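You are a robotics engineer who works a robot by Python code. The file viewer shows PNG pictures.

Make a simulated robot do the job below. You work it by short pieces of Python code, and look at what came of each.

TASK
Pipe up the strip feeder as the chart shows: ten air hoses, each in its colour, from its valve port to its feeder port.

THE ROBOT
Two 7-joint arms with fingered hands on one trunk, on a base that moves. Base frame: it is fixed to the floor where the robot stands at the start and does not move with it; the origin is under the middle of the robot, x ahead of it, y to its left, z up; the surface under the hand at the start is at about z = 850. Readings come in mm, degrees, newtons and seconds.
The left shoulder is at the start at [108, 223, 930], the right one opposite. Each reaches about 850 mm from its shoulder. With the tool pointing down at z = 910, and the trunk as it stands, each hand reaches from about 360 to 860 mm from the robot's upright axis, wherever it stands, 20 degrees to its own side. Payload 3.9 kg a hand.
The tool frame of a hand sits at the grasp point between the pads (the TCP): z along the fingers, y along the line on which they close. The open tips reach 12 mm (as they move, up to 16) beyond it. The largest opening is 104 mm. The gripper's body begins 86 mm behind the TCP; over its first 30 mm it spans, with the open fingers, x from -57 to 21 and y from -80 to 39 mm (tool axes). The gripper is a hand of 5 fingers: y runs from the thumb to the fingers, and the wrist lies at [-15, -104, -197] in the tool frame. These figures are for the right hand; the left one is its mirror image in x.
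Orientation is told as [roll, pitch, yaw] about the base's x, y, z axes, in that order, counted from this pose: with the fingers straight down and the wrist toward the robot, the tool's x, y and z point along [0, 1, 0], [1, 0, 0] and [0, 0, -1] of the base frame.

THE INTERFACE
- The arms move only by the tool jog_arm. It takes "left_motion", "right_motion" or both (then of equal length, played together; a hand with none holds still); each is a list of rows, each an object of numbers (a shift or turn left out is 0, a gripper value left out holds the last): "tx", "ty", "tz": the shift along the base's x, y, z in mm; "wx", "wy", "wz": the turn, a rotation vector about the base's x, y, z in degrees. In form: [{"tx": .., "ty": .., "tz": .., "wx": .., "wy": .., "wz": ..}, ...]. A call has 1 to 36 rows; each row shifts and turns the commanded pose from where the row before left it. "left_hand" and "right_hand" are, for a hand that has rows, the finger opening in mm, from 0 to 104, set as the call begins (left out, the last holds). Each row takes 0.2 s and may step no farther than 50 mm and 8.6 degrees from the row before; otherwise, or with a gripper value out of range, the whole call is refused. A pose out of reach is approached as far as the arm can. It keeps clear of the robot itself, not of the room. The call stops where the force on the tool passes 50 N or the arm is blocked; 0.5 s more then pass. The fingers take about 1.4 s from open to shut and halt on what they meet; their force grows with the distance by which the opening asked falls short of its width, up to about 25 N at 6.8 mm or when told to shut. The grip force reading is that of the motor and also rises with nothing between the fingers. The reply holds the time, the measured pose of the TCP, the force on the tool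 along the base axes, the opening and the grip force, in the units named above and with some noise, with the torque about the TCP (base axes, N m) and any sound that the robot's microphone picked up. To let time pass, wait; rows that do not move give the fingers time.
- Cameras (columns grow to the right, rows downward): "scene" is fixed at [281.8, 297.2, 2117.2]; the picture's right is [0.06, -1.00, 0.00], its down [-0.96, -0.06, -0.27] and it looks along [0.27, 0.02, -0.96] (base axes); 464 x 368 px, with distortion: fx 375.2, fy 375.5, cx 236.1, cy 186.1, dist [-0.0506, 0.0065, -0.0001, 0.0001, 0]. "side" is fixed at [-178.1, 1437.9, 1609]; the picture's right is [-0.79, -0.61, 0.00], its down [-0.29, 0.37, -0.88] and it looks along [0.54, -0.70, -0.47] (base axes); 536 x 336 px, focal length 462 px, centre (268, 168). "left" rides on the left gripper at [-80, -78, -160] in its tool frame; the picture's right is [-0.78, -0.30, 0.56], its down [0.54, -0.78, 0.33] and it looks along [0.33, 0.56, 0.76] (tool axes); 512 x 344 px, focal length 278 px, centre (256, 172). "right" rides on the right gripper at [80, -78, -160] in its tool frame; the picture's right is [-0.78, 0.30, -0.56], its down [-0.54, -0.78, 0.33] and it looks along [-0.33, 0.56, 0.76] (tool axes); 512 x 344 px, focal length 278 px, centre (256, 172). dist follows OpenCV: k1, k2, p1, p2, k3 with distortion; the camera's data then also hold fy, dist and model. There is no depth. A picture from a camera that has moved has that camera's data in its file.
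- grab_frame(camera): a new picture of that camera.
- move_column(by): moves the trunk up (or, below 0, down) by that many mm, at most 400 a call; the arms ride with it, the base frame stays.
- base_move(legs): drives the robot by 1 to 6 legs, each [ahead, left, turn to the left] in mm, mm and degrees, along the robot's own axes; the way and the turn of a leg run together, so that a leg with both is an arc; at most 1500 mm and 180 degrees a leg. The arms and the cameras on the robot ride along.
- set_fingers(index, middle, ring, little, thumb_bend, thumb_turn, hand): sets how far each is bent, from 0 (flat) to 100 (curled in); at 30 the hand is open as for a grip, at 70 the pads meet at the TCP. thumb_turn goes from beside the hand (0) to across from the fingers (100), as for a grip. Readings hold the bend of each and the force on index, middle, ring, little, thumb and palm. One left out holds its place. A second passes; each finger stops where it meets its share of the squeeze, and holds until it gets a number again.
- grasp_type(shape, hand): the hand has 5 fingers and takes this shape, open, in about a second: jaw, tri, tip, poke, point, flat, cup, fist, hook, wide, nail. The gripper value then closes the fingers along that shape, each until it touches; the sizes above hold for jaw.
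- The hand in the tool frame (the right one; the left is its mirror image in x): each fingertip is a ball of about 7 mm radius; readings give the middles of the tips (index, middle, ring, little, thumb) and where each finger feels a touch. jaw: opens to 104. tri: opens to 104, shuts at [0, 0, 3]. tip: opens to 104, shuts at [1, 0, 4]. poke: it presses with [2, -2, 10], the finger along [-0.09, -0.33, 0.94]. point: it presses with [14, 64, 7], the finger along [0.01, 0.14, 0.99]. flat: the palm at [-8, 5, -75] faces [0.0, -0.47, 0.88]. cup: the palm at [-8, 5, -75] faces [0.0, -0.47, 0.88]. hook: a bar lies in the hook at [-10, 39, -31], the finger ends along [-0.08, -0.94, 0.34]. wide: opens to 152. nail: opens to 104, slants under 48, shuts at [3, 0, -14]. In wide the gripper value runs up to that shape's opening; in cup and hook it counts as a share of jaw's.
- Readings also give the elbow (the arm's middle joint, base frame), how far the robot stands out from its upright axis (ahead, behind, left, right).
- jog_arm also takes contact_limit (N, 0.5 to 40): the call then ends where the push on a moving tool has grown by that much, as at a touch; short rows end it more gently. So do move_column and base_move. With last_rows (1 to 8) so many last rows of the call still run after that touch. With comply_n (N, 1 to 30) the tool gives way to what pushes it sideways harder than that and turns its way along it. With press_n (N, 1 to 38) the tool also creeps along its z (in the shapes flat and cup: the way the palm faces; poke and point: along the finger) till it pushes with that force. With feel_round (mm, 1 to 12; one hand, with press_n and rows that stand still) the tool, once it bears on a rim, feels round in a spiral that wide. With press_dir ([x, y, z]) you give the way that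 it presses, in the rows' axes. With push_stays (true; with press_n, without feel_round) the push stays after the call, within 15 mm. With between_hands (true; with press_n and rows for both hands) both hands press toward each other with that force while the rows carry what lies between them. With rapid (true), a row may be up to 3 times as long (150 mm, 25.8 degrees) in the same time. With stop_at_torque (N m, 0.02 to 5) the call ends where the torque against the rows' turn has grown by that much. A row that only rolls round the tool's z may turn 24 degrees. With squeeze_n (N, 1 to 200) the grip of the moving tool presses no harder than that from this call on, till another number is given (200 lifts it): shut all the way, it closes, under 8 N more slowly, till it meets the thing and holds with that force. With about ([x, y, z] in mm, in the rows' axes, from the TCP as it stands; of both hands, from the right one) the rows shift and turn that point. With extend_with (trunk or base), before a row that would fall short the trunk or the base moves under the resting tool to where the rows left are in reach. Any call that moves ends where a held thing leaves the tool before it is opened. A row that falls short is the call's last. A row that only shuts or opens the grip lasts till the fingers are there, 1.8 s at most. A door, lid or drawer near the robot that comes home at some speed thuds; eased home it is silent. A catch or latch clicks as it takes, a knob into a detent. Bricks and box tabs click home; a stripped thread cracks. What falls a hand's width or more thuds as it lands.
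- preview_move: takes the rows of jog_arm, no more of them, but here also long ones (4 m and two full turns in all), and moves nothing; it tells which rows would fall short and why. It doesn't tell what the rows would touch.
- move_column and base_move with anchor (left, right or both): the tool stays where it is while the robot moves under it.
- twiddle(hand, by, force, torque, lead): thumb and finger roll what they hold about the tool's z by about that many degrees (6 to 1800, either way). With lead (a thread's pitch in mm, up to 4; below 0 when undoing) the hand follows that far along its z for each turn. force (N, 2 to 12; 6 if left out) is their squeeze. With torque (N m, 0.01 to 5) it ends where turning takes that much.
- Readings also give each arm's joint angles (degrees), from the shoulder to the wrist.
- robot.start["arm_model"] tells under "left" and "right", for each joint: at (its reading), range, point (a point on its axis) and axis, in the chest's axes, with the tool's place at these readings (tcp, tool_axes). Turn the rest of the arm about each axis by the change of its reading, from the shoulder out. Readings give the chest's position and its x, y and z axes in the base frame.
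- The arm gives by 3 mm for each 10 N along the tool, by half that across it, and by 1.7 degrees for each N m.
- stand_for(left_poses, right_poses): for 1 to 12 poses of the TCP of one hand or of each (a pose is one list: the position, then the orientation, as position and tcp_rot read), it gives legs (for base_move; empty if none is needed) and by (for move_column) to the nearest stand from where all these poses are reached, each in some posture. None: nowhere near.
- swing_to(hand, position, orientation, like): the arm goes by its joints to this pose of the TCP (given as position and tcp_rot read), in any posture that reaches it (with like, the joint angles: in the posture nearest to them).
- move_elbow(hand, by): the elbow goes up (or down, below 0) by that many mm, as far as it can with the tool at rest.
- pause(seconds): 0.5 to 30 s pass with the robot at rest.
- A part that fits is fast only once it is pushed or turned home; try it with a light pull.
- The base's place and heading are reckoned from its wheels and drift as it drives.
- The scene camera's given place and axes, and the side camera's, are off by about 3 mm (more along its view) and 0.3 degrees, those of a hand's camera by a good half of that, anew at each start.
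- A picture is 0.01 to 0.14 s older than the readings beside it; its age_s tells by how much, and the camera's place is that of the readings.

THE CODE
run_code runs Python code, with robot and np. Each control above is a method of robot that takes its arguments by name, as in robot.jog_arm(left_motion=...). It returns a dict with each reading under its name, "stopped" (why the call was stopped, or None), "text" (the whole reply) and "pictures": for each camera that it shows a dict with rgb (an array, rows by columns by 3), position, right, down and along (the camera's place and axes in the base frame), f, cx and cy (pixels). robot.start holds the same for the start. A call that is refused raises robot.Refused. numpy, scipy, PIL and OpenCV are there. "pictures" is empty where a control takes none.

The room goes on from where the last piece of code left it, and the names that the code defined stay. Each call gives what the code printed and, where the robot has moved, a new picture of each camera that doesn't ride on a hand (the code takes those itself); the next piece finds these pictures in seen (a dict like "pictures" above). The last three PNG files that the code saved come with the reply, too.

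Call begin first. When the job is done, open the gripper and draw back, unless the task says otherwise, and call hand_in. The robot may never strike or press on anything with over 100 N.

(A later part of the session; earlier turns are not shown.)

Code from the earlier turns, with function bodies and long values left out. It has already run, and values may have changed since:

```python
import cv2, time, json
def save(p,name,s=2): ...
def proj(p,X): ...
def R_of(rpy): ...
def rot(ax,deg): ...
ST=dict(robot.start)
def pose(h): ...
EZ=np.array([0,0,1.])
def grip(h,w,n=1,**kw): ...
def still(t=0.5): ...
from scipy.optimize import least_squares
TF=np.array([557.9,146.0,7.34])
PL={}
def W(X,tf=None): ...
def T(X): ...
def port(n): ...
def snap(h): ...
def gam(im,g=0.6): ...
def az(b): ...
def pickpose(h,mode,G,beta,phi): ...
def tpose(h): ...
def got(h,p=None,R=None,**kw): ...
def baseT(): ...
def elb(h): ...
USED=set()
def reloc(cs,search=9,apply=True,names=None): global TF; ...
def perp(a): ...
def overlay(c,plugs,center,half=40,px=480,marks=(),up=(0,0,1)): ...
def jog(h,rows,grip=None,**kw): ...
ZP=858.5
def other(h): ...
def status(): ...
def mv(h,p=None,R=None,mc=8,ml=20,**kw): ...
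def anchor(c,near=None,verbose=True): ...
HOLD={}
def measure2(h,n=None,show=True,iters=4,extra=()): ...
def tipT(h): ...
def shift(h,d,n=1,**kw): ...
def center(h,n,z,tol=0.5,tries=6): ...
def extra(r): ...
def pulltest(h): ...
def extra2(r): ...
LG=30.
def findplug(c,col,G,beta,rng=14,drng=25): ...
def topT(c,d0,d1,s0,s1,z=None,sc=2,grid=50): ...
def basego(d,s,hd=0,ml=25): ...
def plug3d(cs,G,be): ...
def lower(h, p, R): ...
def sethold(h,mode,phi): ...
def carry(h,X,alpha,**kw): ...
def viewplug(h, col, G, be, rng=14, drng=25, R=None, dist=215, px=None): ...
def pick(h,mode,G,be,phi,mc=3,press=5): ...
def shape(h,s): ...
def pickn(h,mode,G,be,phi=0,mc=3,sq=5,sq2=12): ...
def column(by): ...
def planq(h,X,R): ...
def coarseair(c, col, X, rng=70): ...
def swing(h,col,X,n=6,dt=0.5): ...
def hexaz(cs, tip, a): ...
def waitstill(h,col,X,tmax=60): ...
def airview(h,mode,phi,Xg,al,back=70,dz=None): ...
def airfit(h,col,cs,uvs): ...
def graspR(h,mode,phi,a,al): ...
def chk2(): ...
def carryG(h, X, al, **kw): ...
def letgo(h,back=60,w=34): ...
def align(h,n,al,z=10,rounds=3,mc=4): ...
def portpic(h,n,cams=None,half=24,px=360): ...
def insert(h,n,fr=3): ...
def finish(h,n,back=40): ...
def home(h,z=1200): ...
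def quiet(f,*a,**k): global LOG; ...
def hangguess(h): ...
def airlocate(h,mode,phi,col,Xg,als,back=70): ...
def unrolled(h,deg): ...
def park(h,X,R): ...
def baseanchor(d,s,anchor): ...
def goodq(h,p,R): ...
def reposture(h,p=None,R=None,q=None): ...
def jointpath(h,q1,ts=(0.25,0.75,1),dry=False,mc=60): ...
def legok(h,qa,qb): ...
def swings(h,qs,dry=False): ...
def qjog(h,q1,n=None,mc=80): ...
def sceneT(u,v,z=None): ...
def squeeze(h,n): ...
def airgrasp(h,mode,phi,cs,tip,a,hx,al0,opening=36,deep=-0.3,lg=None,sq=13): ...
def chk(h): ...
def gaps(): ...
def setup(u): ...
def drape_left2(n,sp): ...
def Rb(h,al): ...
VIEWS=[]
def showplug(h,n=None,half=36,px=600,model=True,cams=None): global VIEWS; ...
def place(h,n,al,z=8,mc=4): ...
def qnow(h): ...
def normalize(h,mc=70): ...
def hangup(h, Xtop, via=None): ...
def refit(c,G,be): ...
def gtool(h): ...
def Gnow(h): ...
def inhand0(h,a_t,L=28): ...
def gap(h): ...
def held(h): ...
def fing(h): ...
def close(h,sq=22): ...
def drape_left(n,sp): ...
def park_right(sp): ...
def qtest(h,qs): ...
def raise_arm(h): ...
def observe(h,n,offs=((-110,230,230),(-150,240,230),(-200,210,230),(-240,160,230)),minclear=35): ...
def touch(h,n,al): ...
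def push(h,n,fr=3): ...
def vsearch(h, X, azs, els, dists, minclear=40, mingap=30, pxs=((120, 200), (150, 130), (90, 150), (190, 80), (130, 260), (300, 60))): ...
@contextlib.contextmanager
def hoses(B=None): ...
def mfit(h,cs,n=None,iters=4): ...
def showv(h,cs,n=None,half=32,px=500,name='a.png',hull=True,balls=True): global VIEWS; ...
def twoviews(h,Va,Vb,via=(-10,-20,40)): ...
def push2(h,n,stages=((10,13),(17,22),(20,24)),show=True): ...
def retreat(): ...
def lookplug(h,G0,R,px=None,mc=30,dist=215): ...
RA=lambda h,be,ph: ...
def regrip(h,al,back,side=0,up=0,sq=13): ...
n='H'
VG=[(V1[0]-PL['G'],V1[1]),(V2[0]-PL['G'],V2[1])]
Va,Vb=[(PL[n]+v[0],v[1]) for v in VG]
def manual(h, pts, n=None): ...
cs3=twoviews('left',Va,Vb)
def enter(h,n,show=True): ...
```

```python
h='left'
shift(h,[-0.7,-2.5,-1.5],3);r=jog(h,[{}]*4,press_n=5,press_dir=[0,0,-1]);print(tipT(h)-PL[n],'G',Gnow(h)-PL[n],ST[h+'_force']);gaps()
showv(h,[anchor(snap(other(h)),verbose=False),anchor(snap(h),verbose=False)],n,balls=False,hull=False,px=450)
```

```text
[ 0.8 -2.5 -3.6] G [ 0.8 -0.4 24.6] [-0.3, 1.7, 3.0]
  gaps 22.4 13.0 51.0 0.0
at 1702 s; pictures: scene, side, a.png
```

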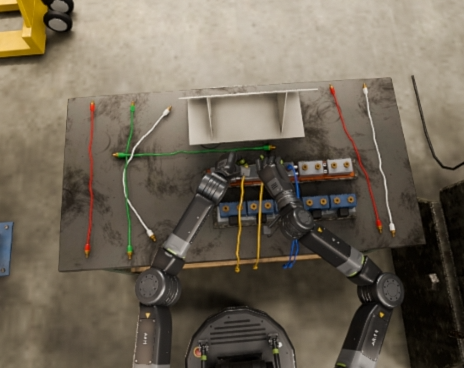

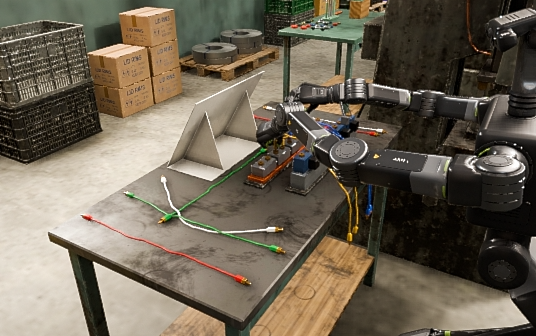

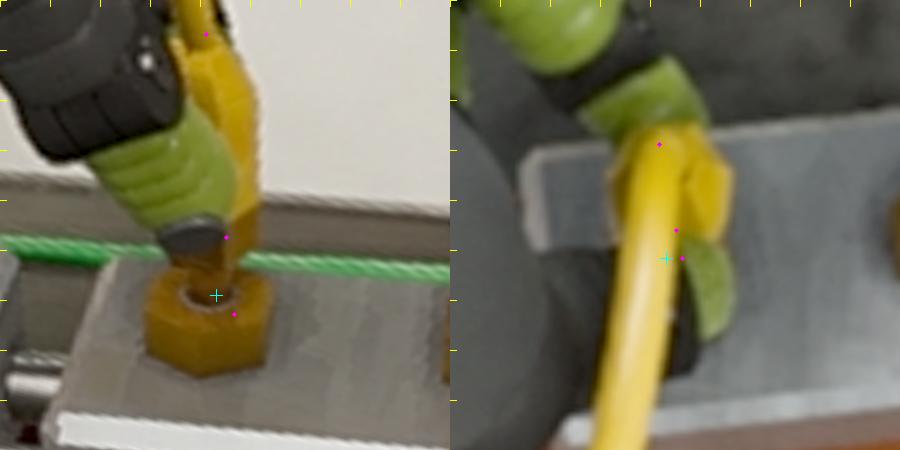

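```python
def holdvert(h,n):
    p,R=tpose(h);z=tipT(h)[2];HOLD[h]=(R.T@(np.array([PL[n][0],PL[n][1],z])-p),R.T@(-EZ))
def lean(h,n,deg,al):
    # turn the hand about the pinch; deg>0 lowers phi
    for k in range(int(np.ceil(abs(deg)/4))):
        st=deg/np.ceil(abs(deg)/4);p,R=tpose(h);G=Gnow(h);G0=np.array([G[0]*0.5+PL[n][0]*0.5,G[1]*0.5+PL[n][1]*0.5,G[2]]);z=tipT(h)[2]
        Rr=rot(np.cross(az(al),EZ),st);Rn=Rr@R
        got(h,G0-Rn@gtool(h),Rn,step=3,ang=2,contact_limit=8)
        p,R=tpose(h);HOLD[h]=(R.T@(np.array([PL[n][0],PL[n][1],z+Gnow(h)[2]-G[2]])-p),R.T@(-EZ))
        print('  lean phi %.1f'%np.degrees(np.arcsin(HOLD[h][1][2])),'G',Gnow(h)-PL[n],ST[h+'_force'],gap(h))
holdvert(h,n);r=jog(h,[{}]*4,press_n=6,press_dir=[0,0,-1]);print(tipT(h)-PL[n],ST[h+'_force'])
lean(h,n,14,-88)
showv(h,[anchor(snap(other(h)),verbose=False),anchor(snap(h),verbose=False)],n,balls=False,hull=False,px=450)
```

```text
[-0.   0.3 -4.7] [-1.4, 2.6, 5.0]
  lean phi 54.0 G [-0.6  0.1 23.7] [0.8, 1.6, 3.4] 23.3
  lean phi 50.3 G [-0.7  0.4 23.2] [-0.1, 2.5, 3.1] 22.1
  lean phi 46.8 G [ 0.3  0.7 20.8] [-0.9, 1.7, 4.4] 22.1
  lean phi 43.4 G [ 0.5  1.  20.9] [0.7, 1.2, 4.0] 22.9
at 1706 s; pictures: scene, side, a.png
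```

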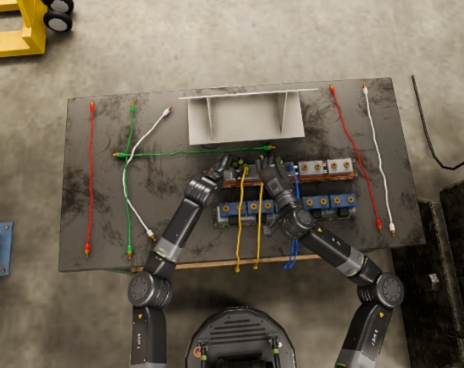

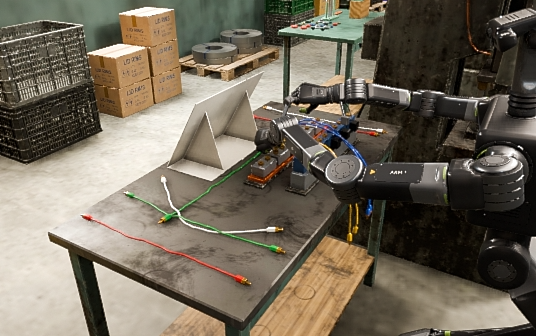

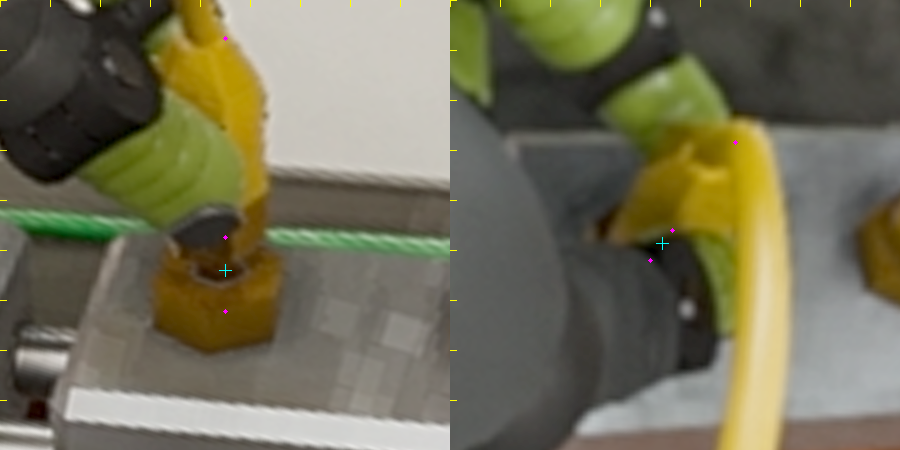

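```python
print(push2('left',n))
```

```text
press 10 [-0.6 -0.9 -7.8] [-0.5, 2.7, 9.1] gap 22.5
  >> heard: snap
  press 17 [ -0.3  -0.8 -14.3] [1.0, 2.7, 10.8] gap 21.8
  gap 21.4 gf 23.9 ff [26.2, 0.0, 0.0, 0.1, 25.9, 0.0] tips [-1.8, 7.6, 4.1]  [1.0, -13.6, 3.3] G [134.6 122.1 932.1] F [-0.4, 2.8, 11.7]
True
at 1711 s; pictures: scene, side, a.png
```

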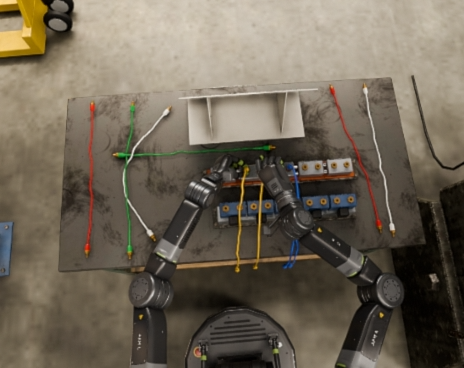

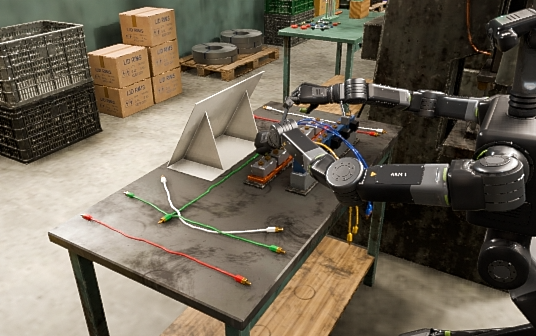

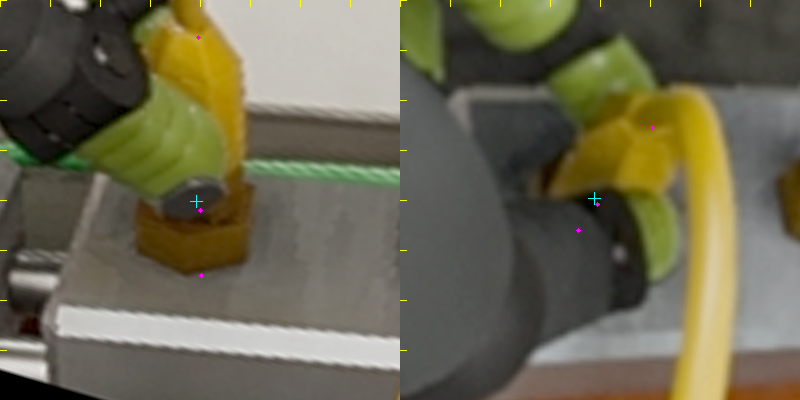

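```python
finish('left',n);still()
p,R=tpose('left');mv('left',p+[0,40,15],R,mc=0,step=15);still()
c=anchor(snap('right'));save(gam(overlay(c,[],port(n)+[0,0,20],half=80,px=600)['ov'],0.7),'a.png',1);status();print(USED)
```

```text
pull F -3.6 dz 0.1
  anchor right J K  [-2.48, -0.85, 2.21, -0.21, 0.01, 0.14] rms 0.44
left [136.6 192.8 985. ] elbow [-242.8  467.7 1057.7] hand (56.0, 'feeder', 0) links (134, 'valve', 7) q [ 80  13 -56  53  69 -51  53]
right [ 112.4   45.6 1048.6] elbow [-284.5 -213.4 1054.5] hand (81.9, 'plugF', 5) links (129, 'sol', 7) q [ 77  36 -64  94  21 -49  14]
{'F', 'H', 'E', 'G'}
at 1722 s; pictures: scene, side, a.png
```

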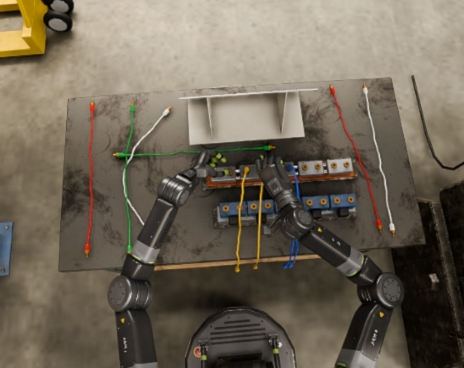

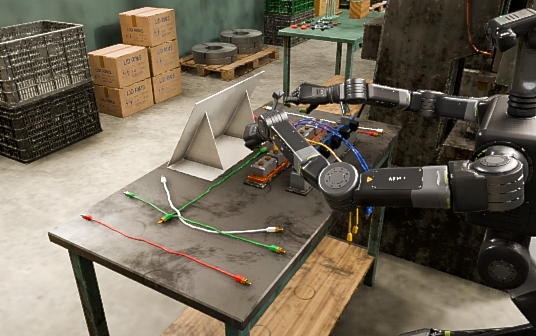

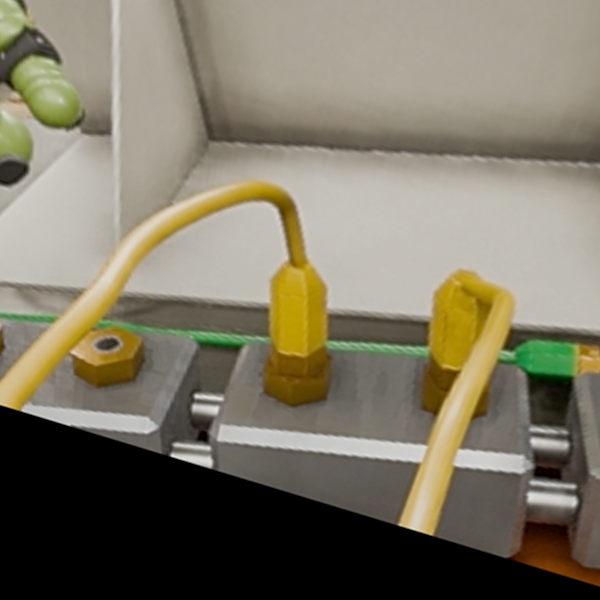

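```python
retreat();basego(-480,680,0);setup(170)
G0=np.array([245,565,ZP]);R=pickpose('right','a',G0,90,0)[1]
c=lookplug('right',G0,R,px=(170,150),dist=260);save(gam(c['rgb']),'b.png',1.5)
sc=robot.grab_frame(camera='scene')['pictures']['scene'];save(sc['rgb'][85:275,60:210],'c.png',4)
```

```text
base [-476.2  679.5    0.5] up 175.0
right t 1735.1 p [682.1, 662.7, 1078.3] rpy [0.1, 0.1, 7.1] F [1.0, 0.0, -0.6] w 36.1 gf 0.1 q [95.6, 27.0, -62.7, 67.1, 57.7, -85.7, 33.9] stop None
   err 4.1 mm 0.2 deg
at 1737 s; pictures: scene, side, a.png, b.png, c.png
```

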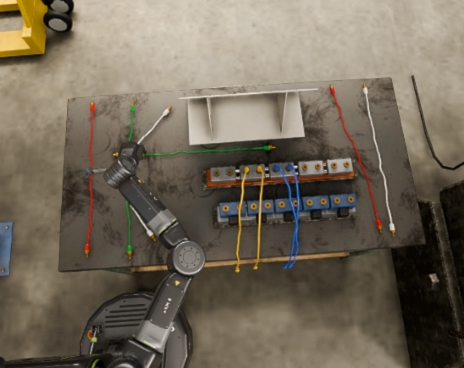

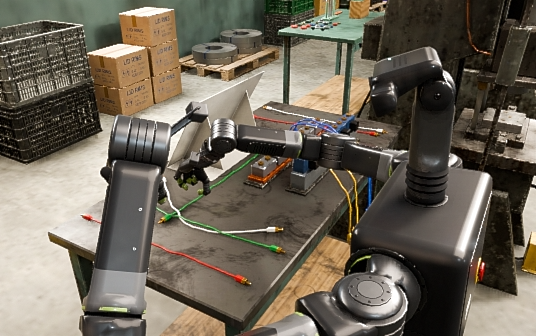

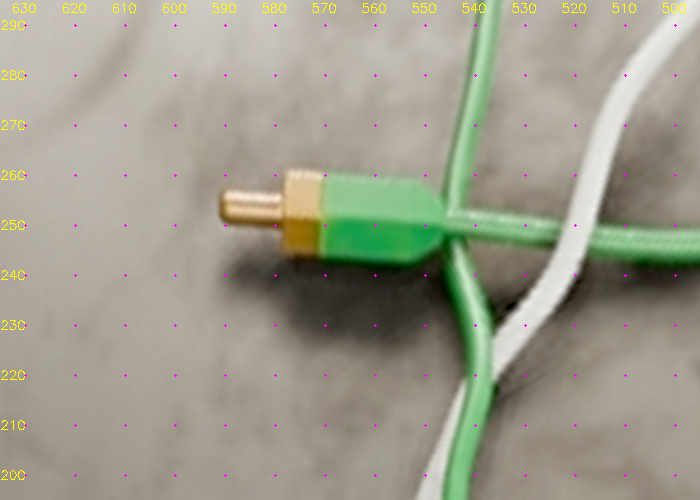

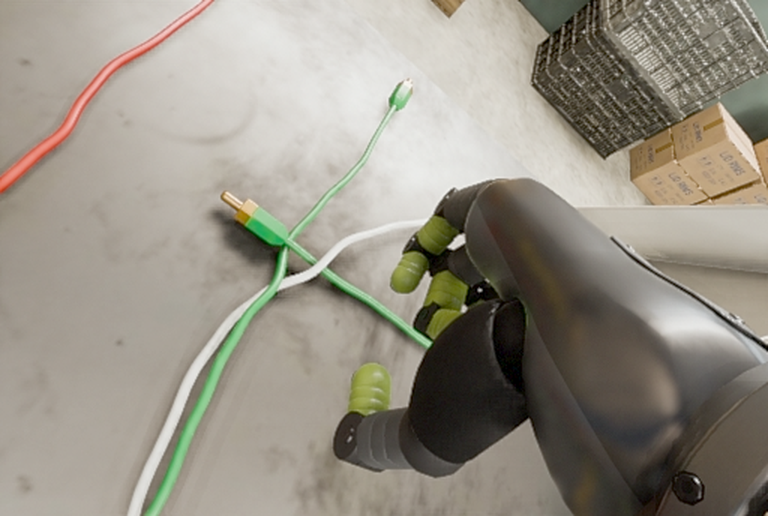

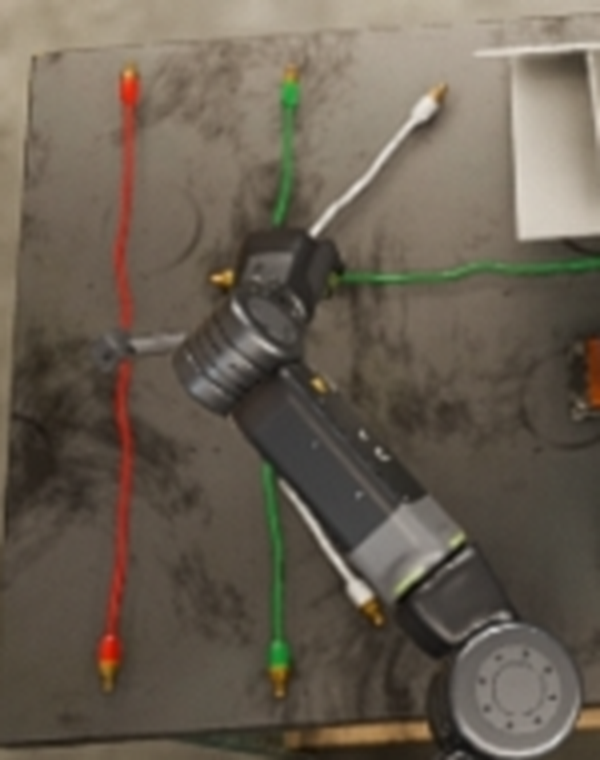

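```python
G,be,ov=refit(c,[252,561],86)
ok=quiet(pickn,'right','a',G,be,0);print(ok);print(LOG[-400:])
c=snap('right');save(np.hstack([ov,overlay(c,[],W(Gnow('right')),half=45,px=330)['ov']]),'a.png',1)
if ok:
    for X_,be_,ph in (([252,640,920],88,15),([245,700,1000],85,40),([240,720,1100],80,60),([235,720,1200],75,72)):
        planq('right',X_,RA('right',be_,ph));chk('right')
    gaps();status()
```

```text
G [251.4 561.3 858.5] beta 84.6
True
 ff [5.8, 0.0, 0.0, 0.0, 3.5, 0.0] tips [3.3, 11.9, -13.7]  [2.5, -15.0, -14.7] G [248.3 561.5 858.7] F [1.2, -0.8, 2.5]
  gap 24.9 gf 5.4 ff [4.6, 0.0, 0.0, 0.0, 4.4, 0.0] tips [3.7, 10.8, -14.1]  [2.8, -14.1, -15.3] G [249.4 560.5 879.1] F [0.4, -1.0, 0.3]
  gap 24.3 gf 12.2 ff [9.9, 0.1, 0.0, 0.1, 9.7, 0.0] tips [4.0, 10.1, -12.9]  [2.8, -14.1, -15.3] G [249.2 560.8 878.6] F [-0.3, -0.8, -1.4]

  gaps 41.4 0.0 24.1 12.1
left [ -47.   880.8 1199.3] elbow [-266.9 1178.4 1148.5] hand (351.1, 'table', 5) links (281, 'pillar', 0) q [ 94  59 -42 114  93 -86  46]
right [ 240.2  731.5 1190. ] elbow [-123.4  422.3 1081.4] hand (215.8, 'chart', 22) links (162, 'table', 0) q [ 82  10 -42  65  51 -48  82]
at 1755 s; pictures: scene, side, a.png
```

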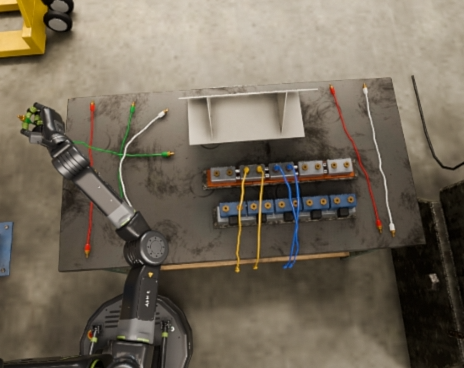

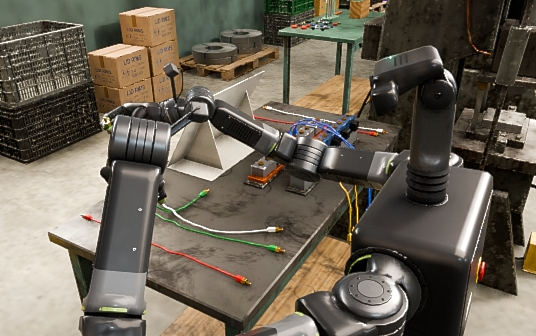

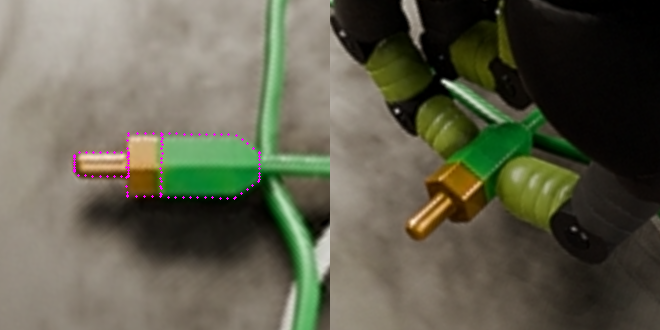

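```python
for X_,be_,ph in (([230,680,1290],70,82),([225,630,1370],62,90),([220,615,1430],60,90)):
    planq('right',X_,RA('right',be_,ph));chk('right');print(ST['right_force'])
still(1.5);gaps()
```

```text
[0.5, 0.2, -0.6]
[-0.4, 0.4, 0.3]
[0.4, 0.9, -0.6]
  gaps 41.4 0.1 24.4 12.5
at 1760 s; pictures: scene, side
```

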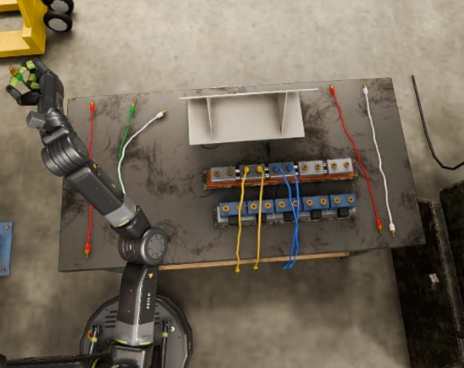

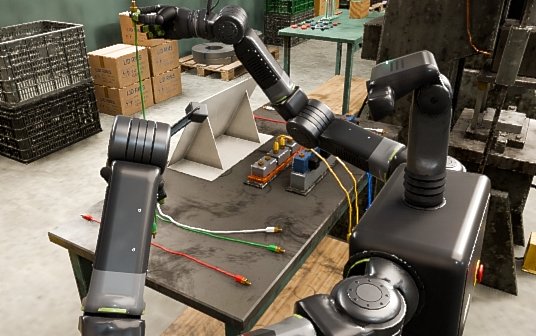

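```python
b=baseT()
planq('right',[b[0]+620,b[1]-110,1480],RA('right',58,92));planq('right',[b[0]+520,b[1]-160,1515],RA('right',55,95));chk('right');still(12)
Xg=hangguess('right')-[0,0,12];print(Xg)
cs,tip,a,hx,ims=airlocate('left','b',42,'green',Xg,(-100,-55))
save(np.hstack(ims),'a.png',1);status()
```

```text
[ 45.  523.7 986.6]
  air G [ 51.1 521.3 988. ] axis [0.04, 0.01, -1.0] tri [0.1, 0.1] hex 36 (2.7)
left [  8.2 584.2 956.8] elbow [-177.1  922.8  943.6] hand (95.2, 'table', 0) links (98, 'table', 2) q [ 58   6 -67 114   3 -99 124]
right [  54.1  528.2 1510.4] elbow [-152.4  322.4 1198.7] hand (356.1, 'chart', 12) links (208, 'valve', 0) q [105  27 -24  93  43 -82 116]
at 1799 s; pictures: scene, side, a.png
```

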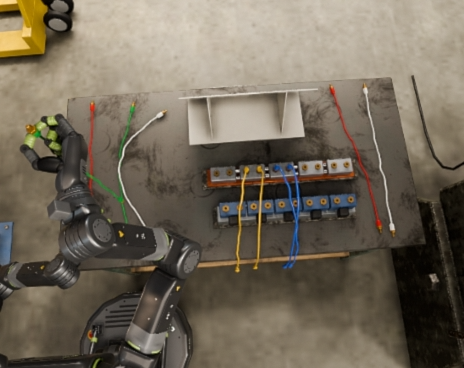

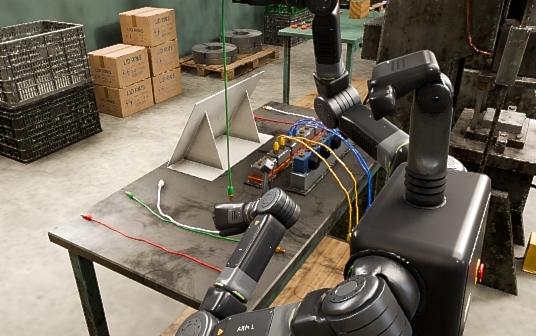

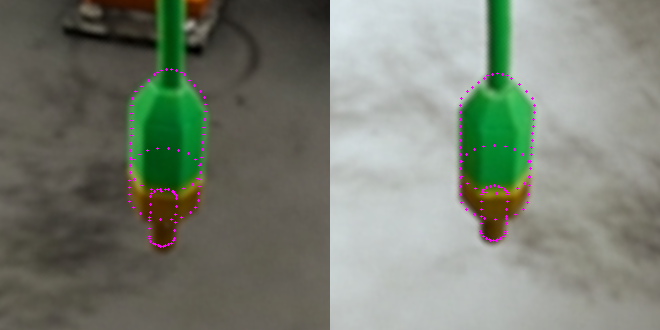

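```python
ok,ims=airgrasp('left','b',42,cs,tip,a,hx,-70,deep=-1.3)
print(ok);c=snap('left');showv('left',[c],None,half=28,px=420)
```

```text
al -54 correction [ 1.3 -2.5  1.1]
  gap 23.7 gf 13.0 ff [12.5, 0.0, 0.0, 0.0, 12.5, 0.1] tips [-0.7, 9.6, 4.8]  [0.3, -14.0, 2.5] G [ 50.3 520.1 988. ] F [0.5, -0.3, 0.7]
True
at 1808 s; pictures: scene, side, a.png
```

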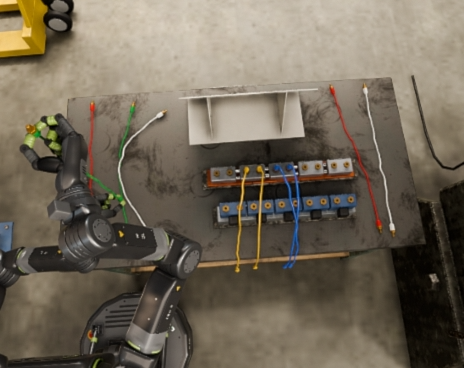

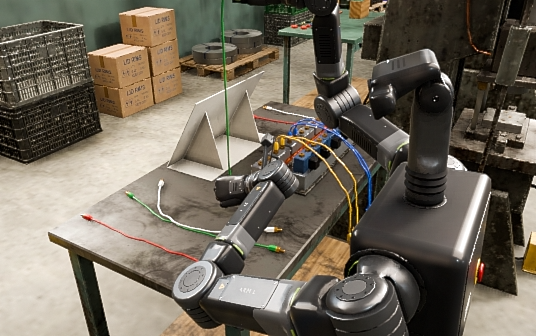

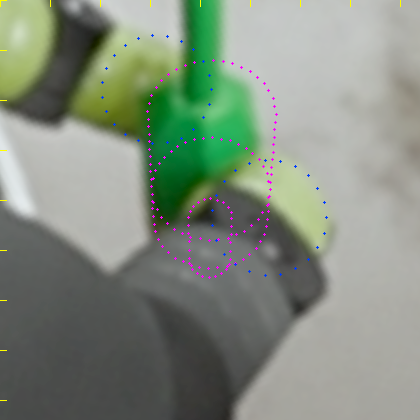

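```python
def drapeA(h,n,sp,bs=None):
    # h inserts (mode b), the other hand holds the free end (mode a)
    o=other(h);sg=1 if h=='left' else -1;s=PL[n][1];b=baseT();al=-88*sg
    def ro(X,be,ph): planq(o,X,RA(o,be*sg,ph));chk2()
    carryG(h,[b[0]+560,b[1]-60*sg,1060],-80*sg,step=25);chk2()
    ro([b[0]+470,b[1]-140*sg,1510],60,95)
    carryG(h,[b[0]+610,b[1]+10*sg,1110],al,step=25);chk2()
    basego(-600,s+70*sg if bs is None else bs,0);chk2();setup(170);chk2()
    ro([-130,s-20*sg,1440],75,70)
    carryG(h,[110,s+20*sg,1080],al,step=25);chk2()
    ro([-190,s-10*sg,1350],90,50)
    carryG(h,[135,s,1005],al,step=20);chk2()
    ro([-260,(s+sp)/2,1200],110,30);ro([-290,sp,1040],135,5);ro([-265,sp+15*sg,930],145,-5);gaps()
n='J';sp=245;drapeA('left',n,sp);status()
cl=snap('left');c=snap('right');save(gam(np.hstack([cl['rgb'],c['rgb']])),'a.png',1.2)
```

```text
base [-601.1  247.4    0.2] up 170.0
  gaps 21.9 13.0 23.4 11.5
left [ 137.7  182.2 1007.7] elbow [-247.3  458.5 1078.5] hand (65.0, 'plugH', 5) links (143, 'valve', 7) q [ 84   1 -52  38  68 -47  42]
right [-259.1  256.   915.7] elbow [-288.7 -108.3 1015. ] hand (113.4, 'table', 0) links (148, 'table', 0) q [ 71  28 -70 134  52 -86  40]
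at 1829 s; pictures: scene, side, a.png
```

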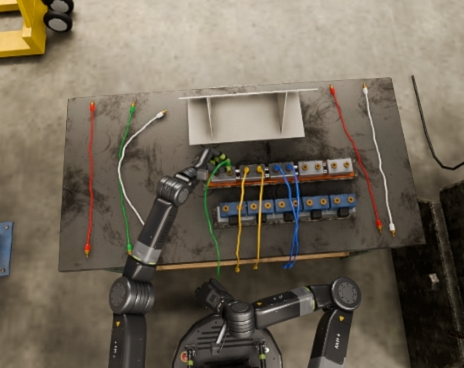

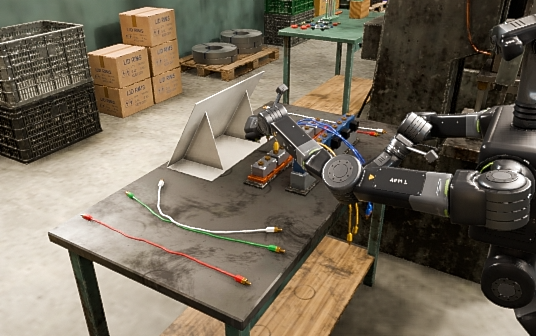

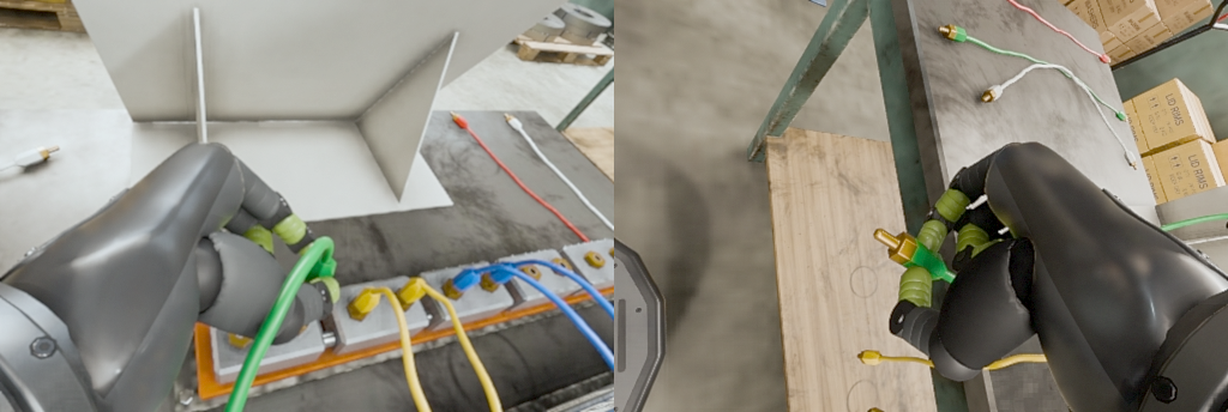

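```python
def parkA(h,n,sp):
    o=other(h);sg=1 if h=='left' else -1
    planq(o,[-235,sp+30*sg,825],RA(o,145*sg,-10));chk2()
    grip(o,36,4);still(1);chk(h)
    p,R=tpose(o);mv(o,p+[-10,-10*sg,100],R,step=20);gaps()
    s=PL[n][1]
    mv(o,[-200,s-30*sg,1090],R_of([30*sg,-15,30*sg]),step=30);mv(o,[-60,s-90*sg,1140],R_of([25*sg,-25,15*sg]),step=30)
parkA('left',n,sp)
HOSEBOX={'h1':([-60,-70,851],[150,260,995]),'h2':([-190,-70,700],[-60,300,940])}
carry('left',PL[n]+[0,0,22],-88,step=12);chk('left')
Va,Vb=[(PL[n]+v[0],v[1]) for v in VG]
with hoses(): mv('right',*Va,step=30)
still();reloc([snap('right'),snap('left')],search=12)
cs3=twoviews('left',Va,Vb);reloc(cs3);cs3=[anchor(c) for c in cs3];showv('left',cs3,n,hull=False,balls=False,half=36);gaps();status()
```

```text
gaps 23.5 12.9 51.6 0.0
reloc J shift [2.67, -0.03, 0.0] max err 0.0 med 0.0
right hand would fall short: row 10 (row 10: the arm is stretched; short by 5.0 mm and 6.0 degrees; no clear posture reaches the last pose from here; it does with the base 100.0 mm ahead and 0.0 to the left; it does with the tool turned by [-15.0, -14.0, -22.0] degrees about the base axes; with extend_with the robot looks for a place from which the rows are in reach)
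right fingertips at the last pose, as now bent (base frame): [[669.0, 266.0, 1088.0], [669.0, 236.0, 1123.0], [674.0, 239.0, 1140.0], [675.0, 241.0, 1153.0], [697.0, 224.0, 1096.0]]
Traceback (most recent call last):
  File "code171", line 8, in twoviews
    with hoses(): mv(o,*Vs[k],step=30,mc=15)
                  ~~^^^^^^^^^^^^^^^^^^^^^^^^
  File "code50", line 25, in mv
    r=got(h,p,R,**kw);lk=linkclear(h,ST[h+'_joint angles'])
  File "code37", line 19, in got
    def got(h,p=None,R=None,**kw): return go(h,None if p is None else W(p),None if R is None else RW(R),**kw)
                                          ~~^^^^^^^^^^^^^^^^^^^^^^^^^^^^^^^^^^^^^^^^^^^^^^^^^^^^^^^^^^^^^^^^^
  File "code28", line 7, in go
    if not t.startswith('every row'): print(t); raise Stop('unreachable')
                                                ^^^^^^^^^^^^^^^^^^^^^^^^^
Stop: unreachable
at 1845 s; pictures: scene, side
```

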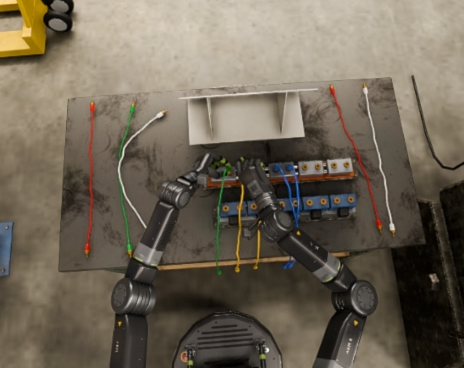

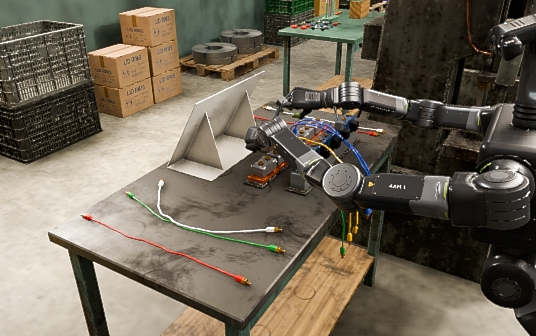

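```python
Rz=rot('z',-12);VG[1]=(Rz@VG[1][0],Rz@VG[1][1])
Va,Vb=[(PL[n]+v[0],v[1]) for v in VG]
cs3=twoviews('left',Va,Vb);reloc(cs3);cs3=[anchor(c) for c in cs3];showv('left',cs3,n,hull=False,balls=False,half=36);gaps();status()
```

```text
reloc J J K shift [0.23, -0.14, 0.07] max err 0.1 med 0.1
  anchor right J  [-0.07, -1.24, -0.09, 0.07, -0.01, 0.05] rms 0.01
  anchor right J K  [-0.06, 0.18, 0.13, -0.04, -0.0, 0.01] rms 0.05
  anchor left none
  gaps 22.3 13.0 51.6 0.1
left [133.9 181.6 973. ] elbow [-253.3  462.5 1057.4] hand (45.4, 'feeder', 0) links (116, 'valve', 7) q [ 80   1 -51  38  68 -44  40]
right [ 127.9   88.7 1084.2] elbow [-262.2  -91.8 1151.1] hand (118.8, 'plugH', 0) links (196, 'valve', 4) q [  97   24  -65   43  104  -69 -108]
at 1849 s; pictures: scene, side, a.png
```

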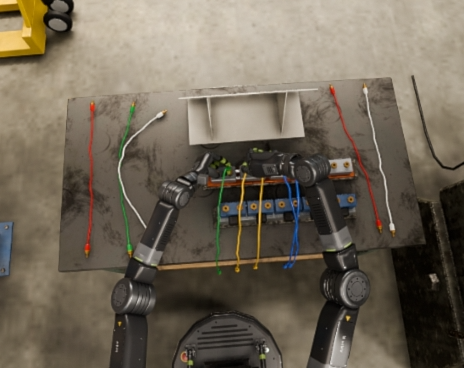

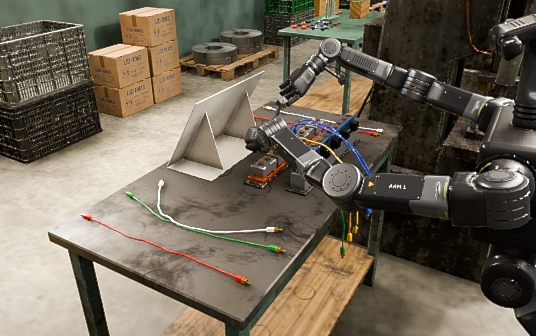

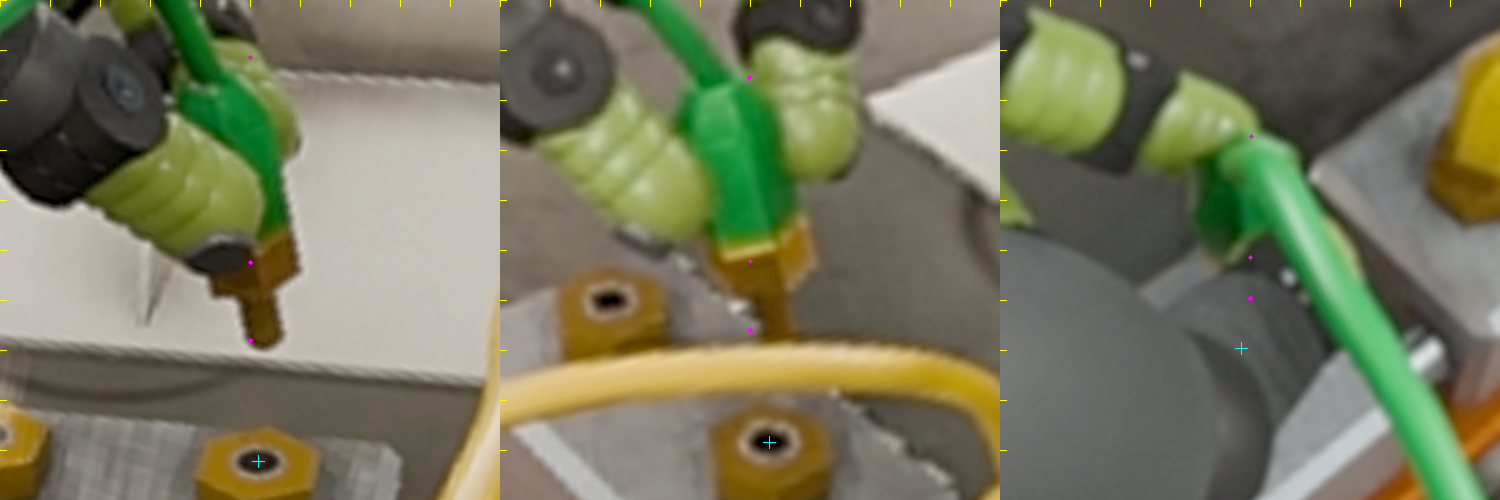

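```python
manual('left',[(0,265,341),(None,228,125),(None,773,320),(None,727,120),(44.6,718,88)],n)
place('left',n,-88,z=7);gaps()
cs3=twoviews('left',Va,Vb);showv('left',cs3,n,balls=False);print(tipT('left')-PL[n])
```

```text
tip [ 0.5 -1.  21.6] tilt d 8.0 s -6.8 | phi 48.6 L 31.8 off [ 1.7 -0.1 -1.4] res [0.1, -0.1, 0.0, -0.1, -0.1, 0.2, 0.1]
  centred [-0.3  0.2  7.5] 0
  gaps 21.9 13.0 51.6 0.1
[-0.2 -1.3  6.7]
at 1855 s; pictures: scene, side, a.png
```

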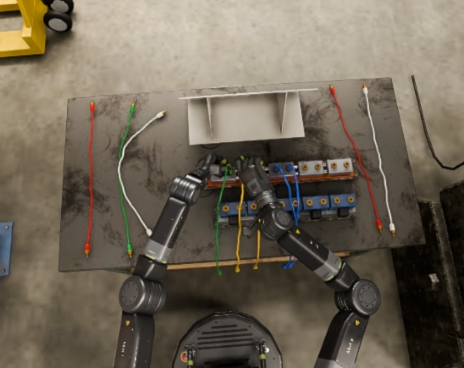

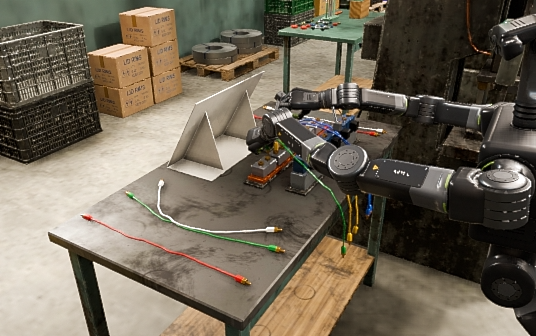

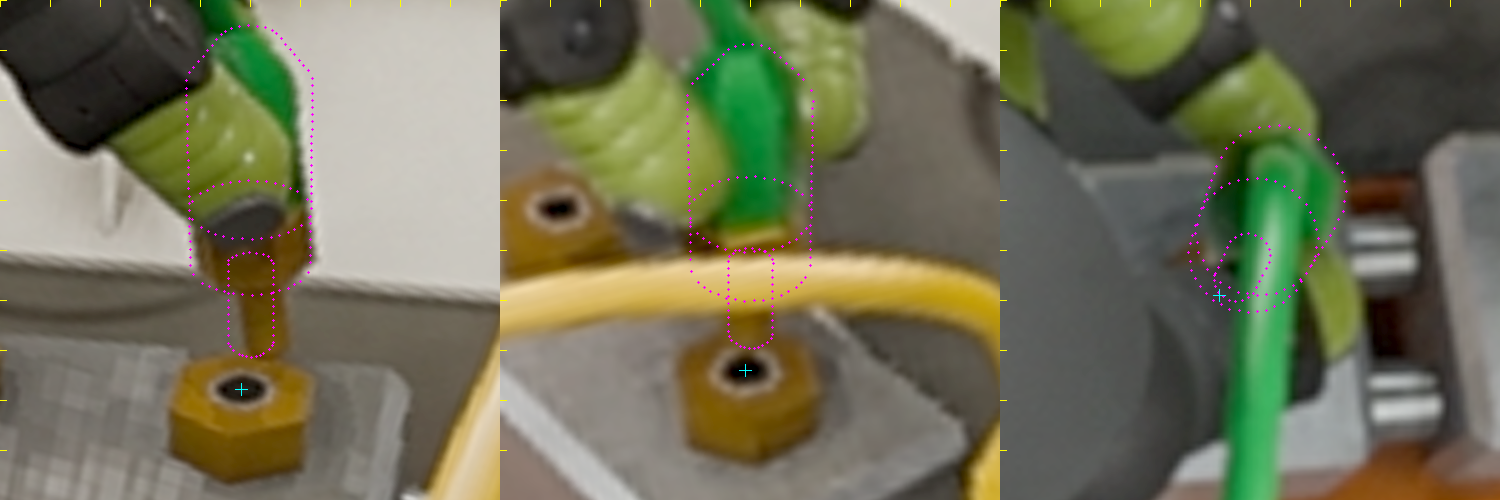

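```python
manual('left',[(0,266,352),(None,242,100),(None,753,335),(None,745,100)],n)
enter('left',n)
```

```text
tip [-1.4 -3.6  7.2] tilt d -2.1 s -5.3 | phi 53.5 L 30.6 off [ 2.2  0.1 -1.6] res [0.0, -0.0, 0.1, -0.0, -0.0]
  centred [-0.2 -0.5  3.4] 2
  touch [-0.2  1.4 -1.7] G [ 1.4  1.5 28.9] [0.0, -0.2, 0.4]
  gaps 21.9 12.6 51.6 0.0
at 1860 s; pictures: scene, side, a.png
```

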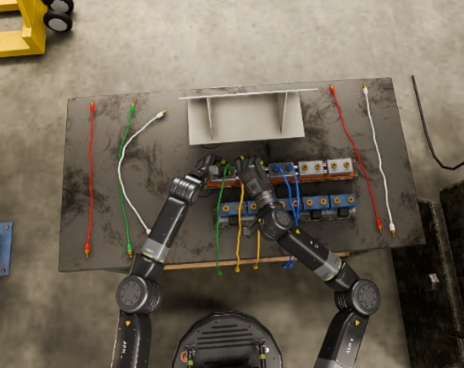

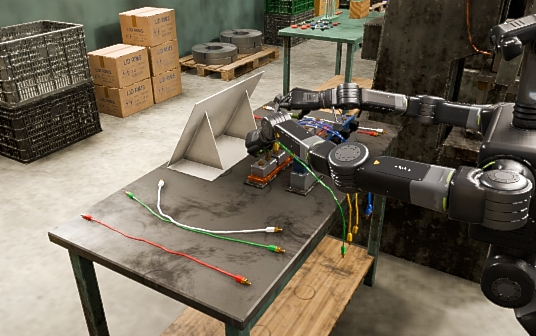

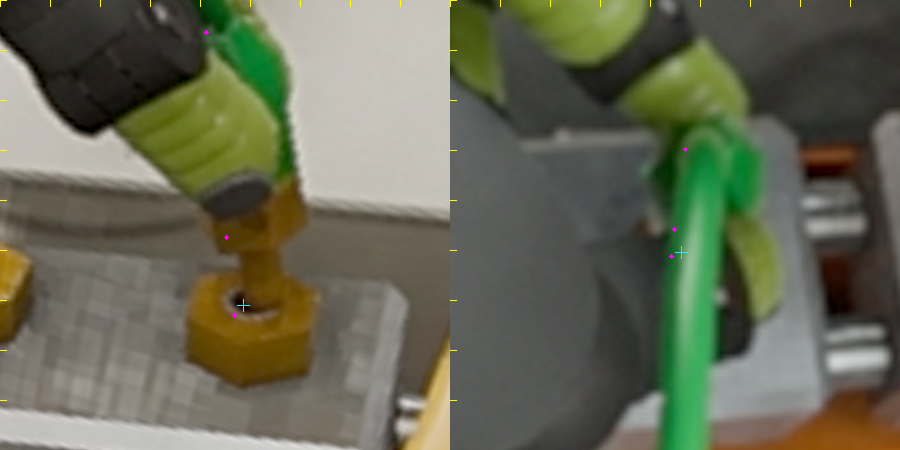

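```python
def quick(h,n,half=26,px=420):
    c=anchor(snap(other(h)),verbose=False);v=overlay(c,[],port(n)+[0,0,14],half=half,px=px,marks=[port(n)]);im=gam(v['ov'],0.7).copy()
    for t in range(0,px,50):
        cv2.line(im,(t,0),(t,6),(255,255,0),1);cv2.line(im,(0,t),(6,t),(255,255,0),1)
    save(im,'a.png',1);print('  px/mm %.1f'%(px/2/half),'G',Gnow(h)-PL[n],'tip',tipT(h)-PL[n],'F',ST[h+'_force'],'gap',gap(h))
shift('left',[0,0,4],2);shift('left',[0,2,0],1);still();quick('left',n)
```

```text
px/mm 8.1 G [ 1.1  2.  33.8] tip [-0.3  1.7  3.2] F [-0.8, 0.2, 0.4] gap 21.9
at 1862 s; pictures: scene, side, a.png
```

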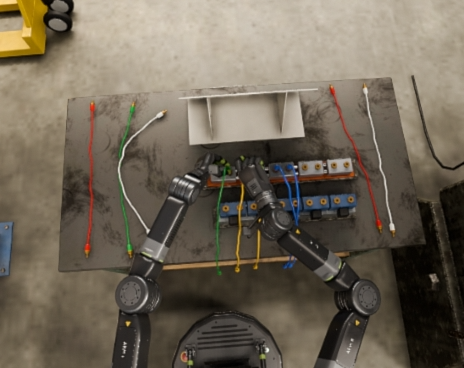

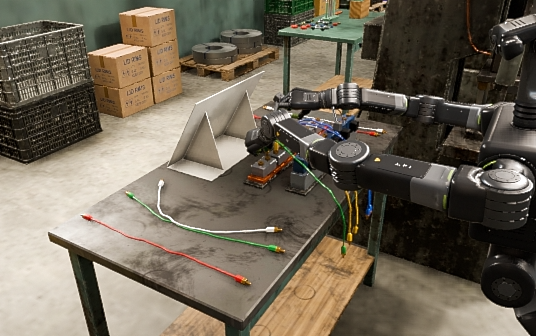

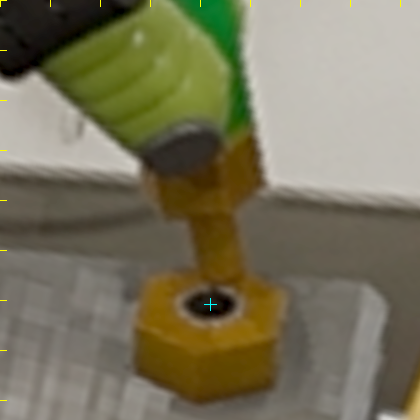

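```python
def Gm(h,k=3):
    out=[]
    for i in range(k):
        jog(h,[{}]);p,R=tpose(h);out.append(p+R@HOLD[h][0])
    return np.mean(out,0)
def goto_tip(h,X,tol=0.45,tries=7,ztol=1.5):
    for i in range(tries):
        e=Gm(h,2)-X
        if np.linalg.norm(e[:2])<tol and abs(e[2])<ztol: break
        if abs(e[2])<ztol: e[2]=0
        shift(h,-e*0.9)
    return e
def descend(h,n,z1=-5,step=1.5,fmax=2.0):
    # lower the tip model along the port's axis with sideways feedback
    f0=np.mean([jog(h,[{}]*3)[h+'_force'][2] for i in range(1)])
    for i in range(14):
        e=tipT(h)-PL[n]
        if e[2]<z1: break
        shift(h,[-0.7*e[0],-0.7*e[1],-step]);F=jog(h,[{}]*2)[h+'_force'][2]-f0
        if F>fmax: break
    print('  descend',i,'tip',tipT(h)-PL[n],'G',Gnow(h)-PL[n],'F',ST[h+'_force'],gap(h))
def settip(h,X):
    p,R=tpose(h);HOLD[h]=(R.T@(np.array(X,float)-p),HOLD[h][1])
settip('left',PL[n]+[0,-1.7,3.2]);print(goto_tip('left',PL[n]+[0,0,3]));quick('left',n)
```

```text
[-0.5 -1.2  0. ]
  px/mm 8.1 G [ 2.1  5.2 32.9] tip [1.2 1.  2.5] F [-0.3, 1.0, -0.1] gap 22.5
at 1872 s; pictures: scene, side, a.png
```

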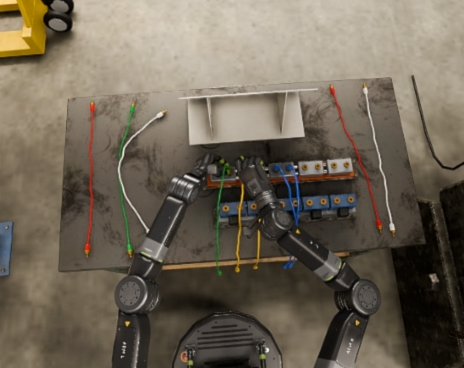

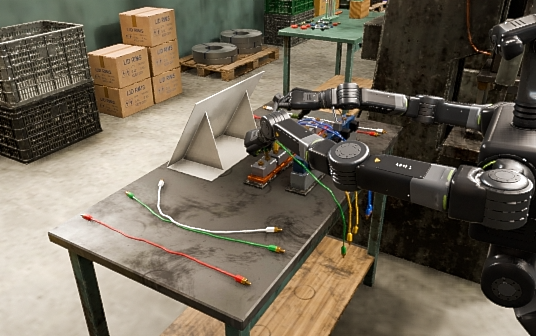

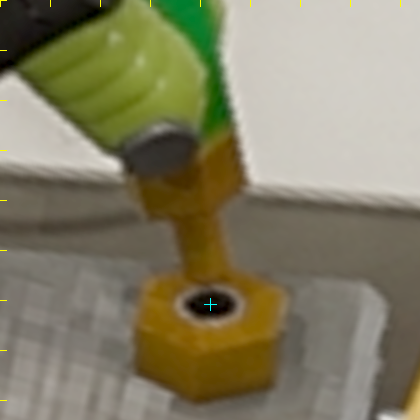

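```python
settip('left',PL[n]+[1.0,0.2,2.5])
r=shift('left',[-1.2,-0.6,-7],7,contact_limit=2);print(r['stopped'] is not None);quick('left',n)
```

```text
True
  px/mm 8.1 G [ 0.9  4.  27.8] tip [-0.3 -0.2 -3. ] F [-1.0, -0.1, 1.6] gap 22.4
at 1876 s; pictures: scene, side, a.png
```

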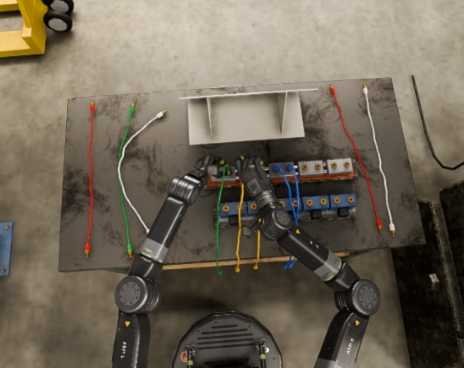

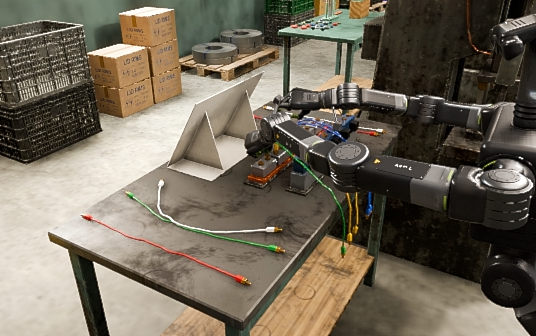

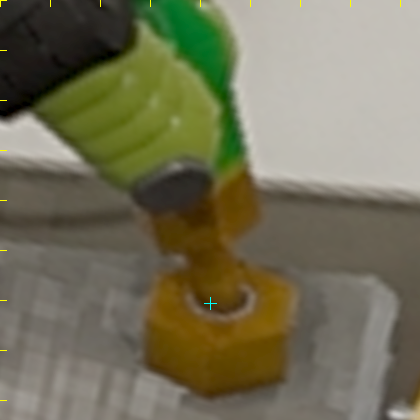

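```python
def right_up(h,n,dd,ds,f=3.5):
    d=rot('z',TF[2])@np.array([dd,ds,0.]);k=max(2,int(np.linalg.norm(d)/1.0))
    r=jog(h,[{}]*2+[dict(tx=d[0]/k,ty=d[1]/k)]*k+[{}]*2,press_n=f,press_dir=[0,0,-1]);extra2(r)
right_up('left',n,-0.5,-6);quick('left',n,half=30,px=480)
```

```text
px/mm 8.0 G [ 0.2 -1.1 27.8] tip [-0.9 -5.3 -3. ] F [-1.0, 1.6, 3.0] gap 22.4
at 1879 s; pictures: scene, side, a.png
```

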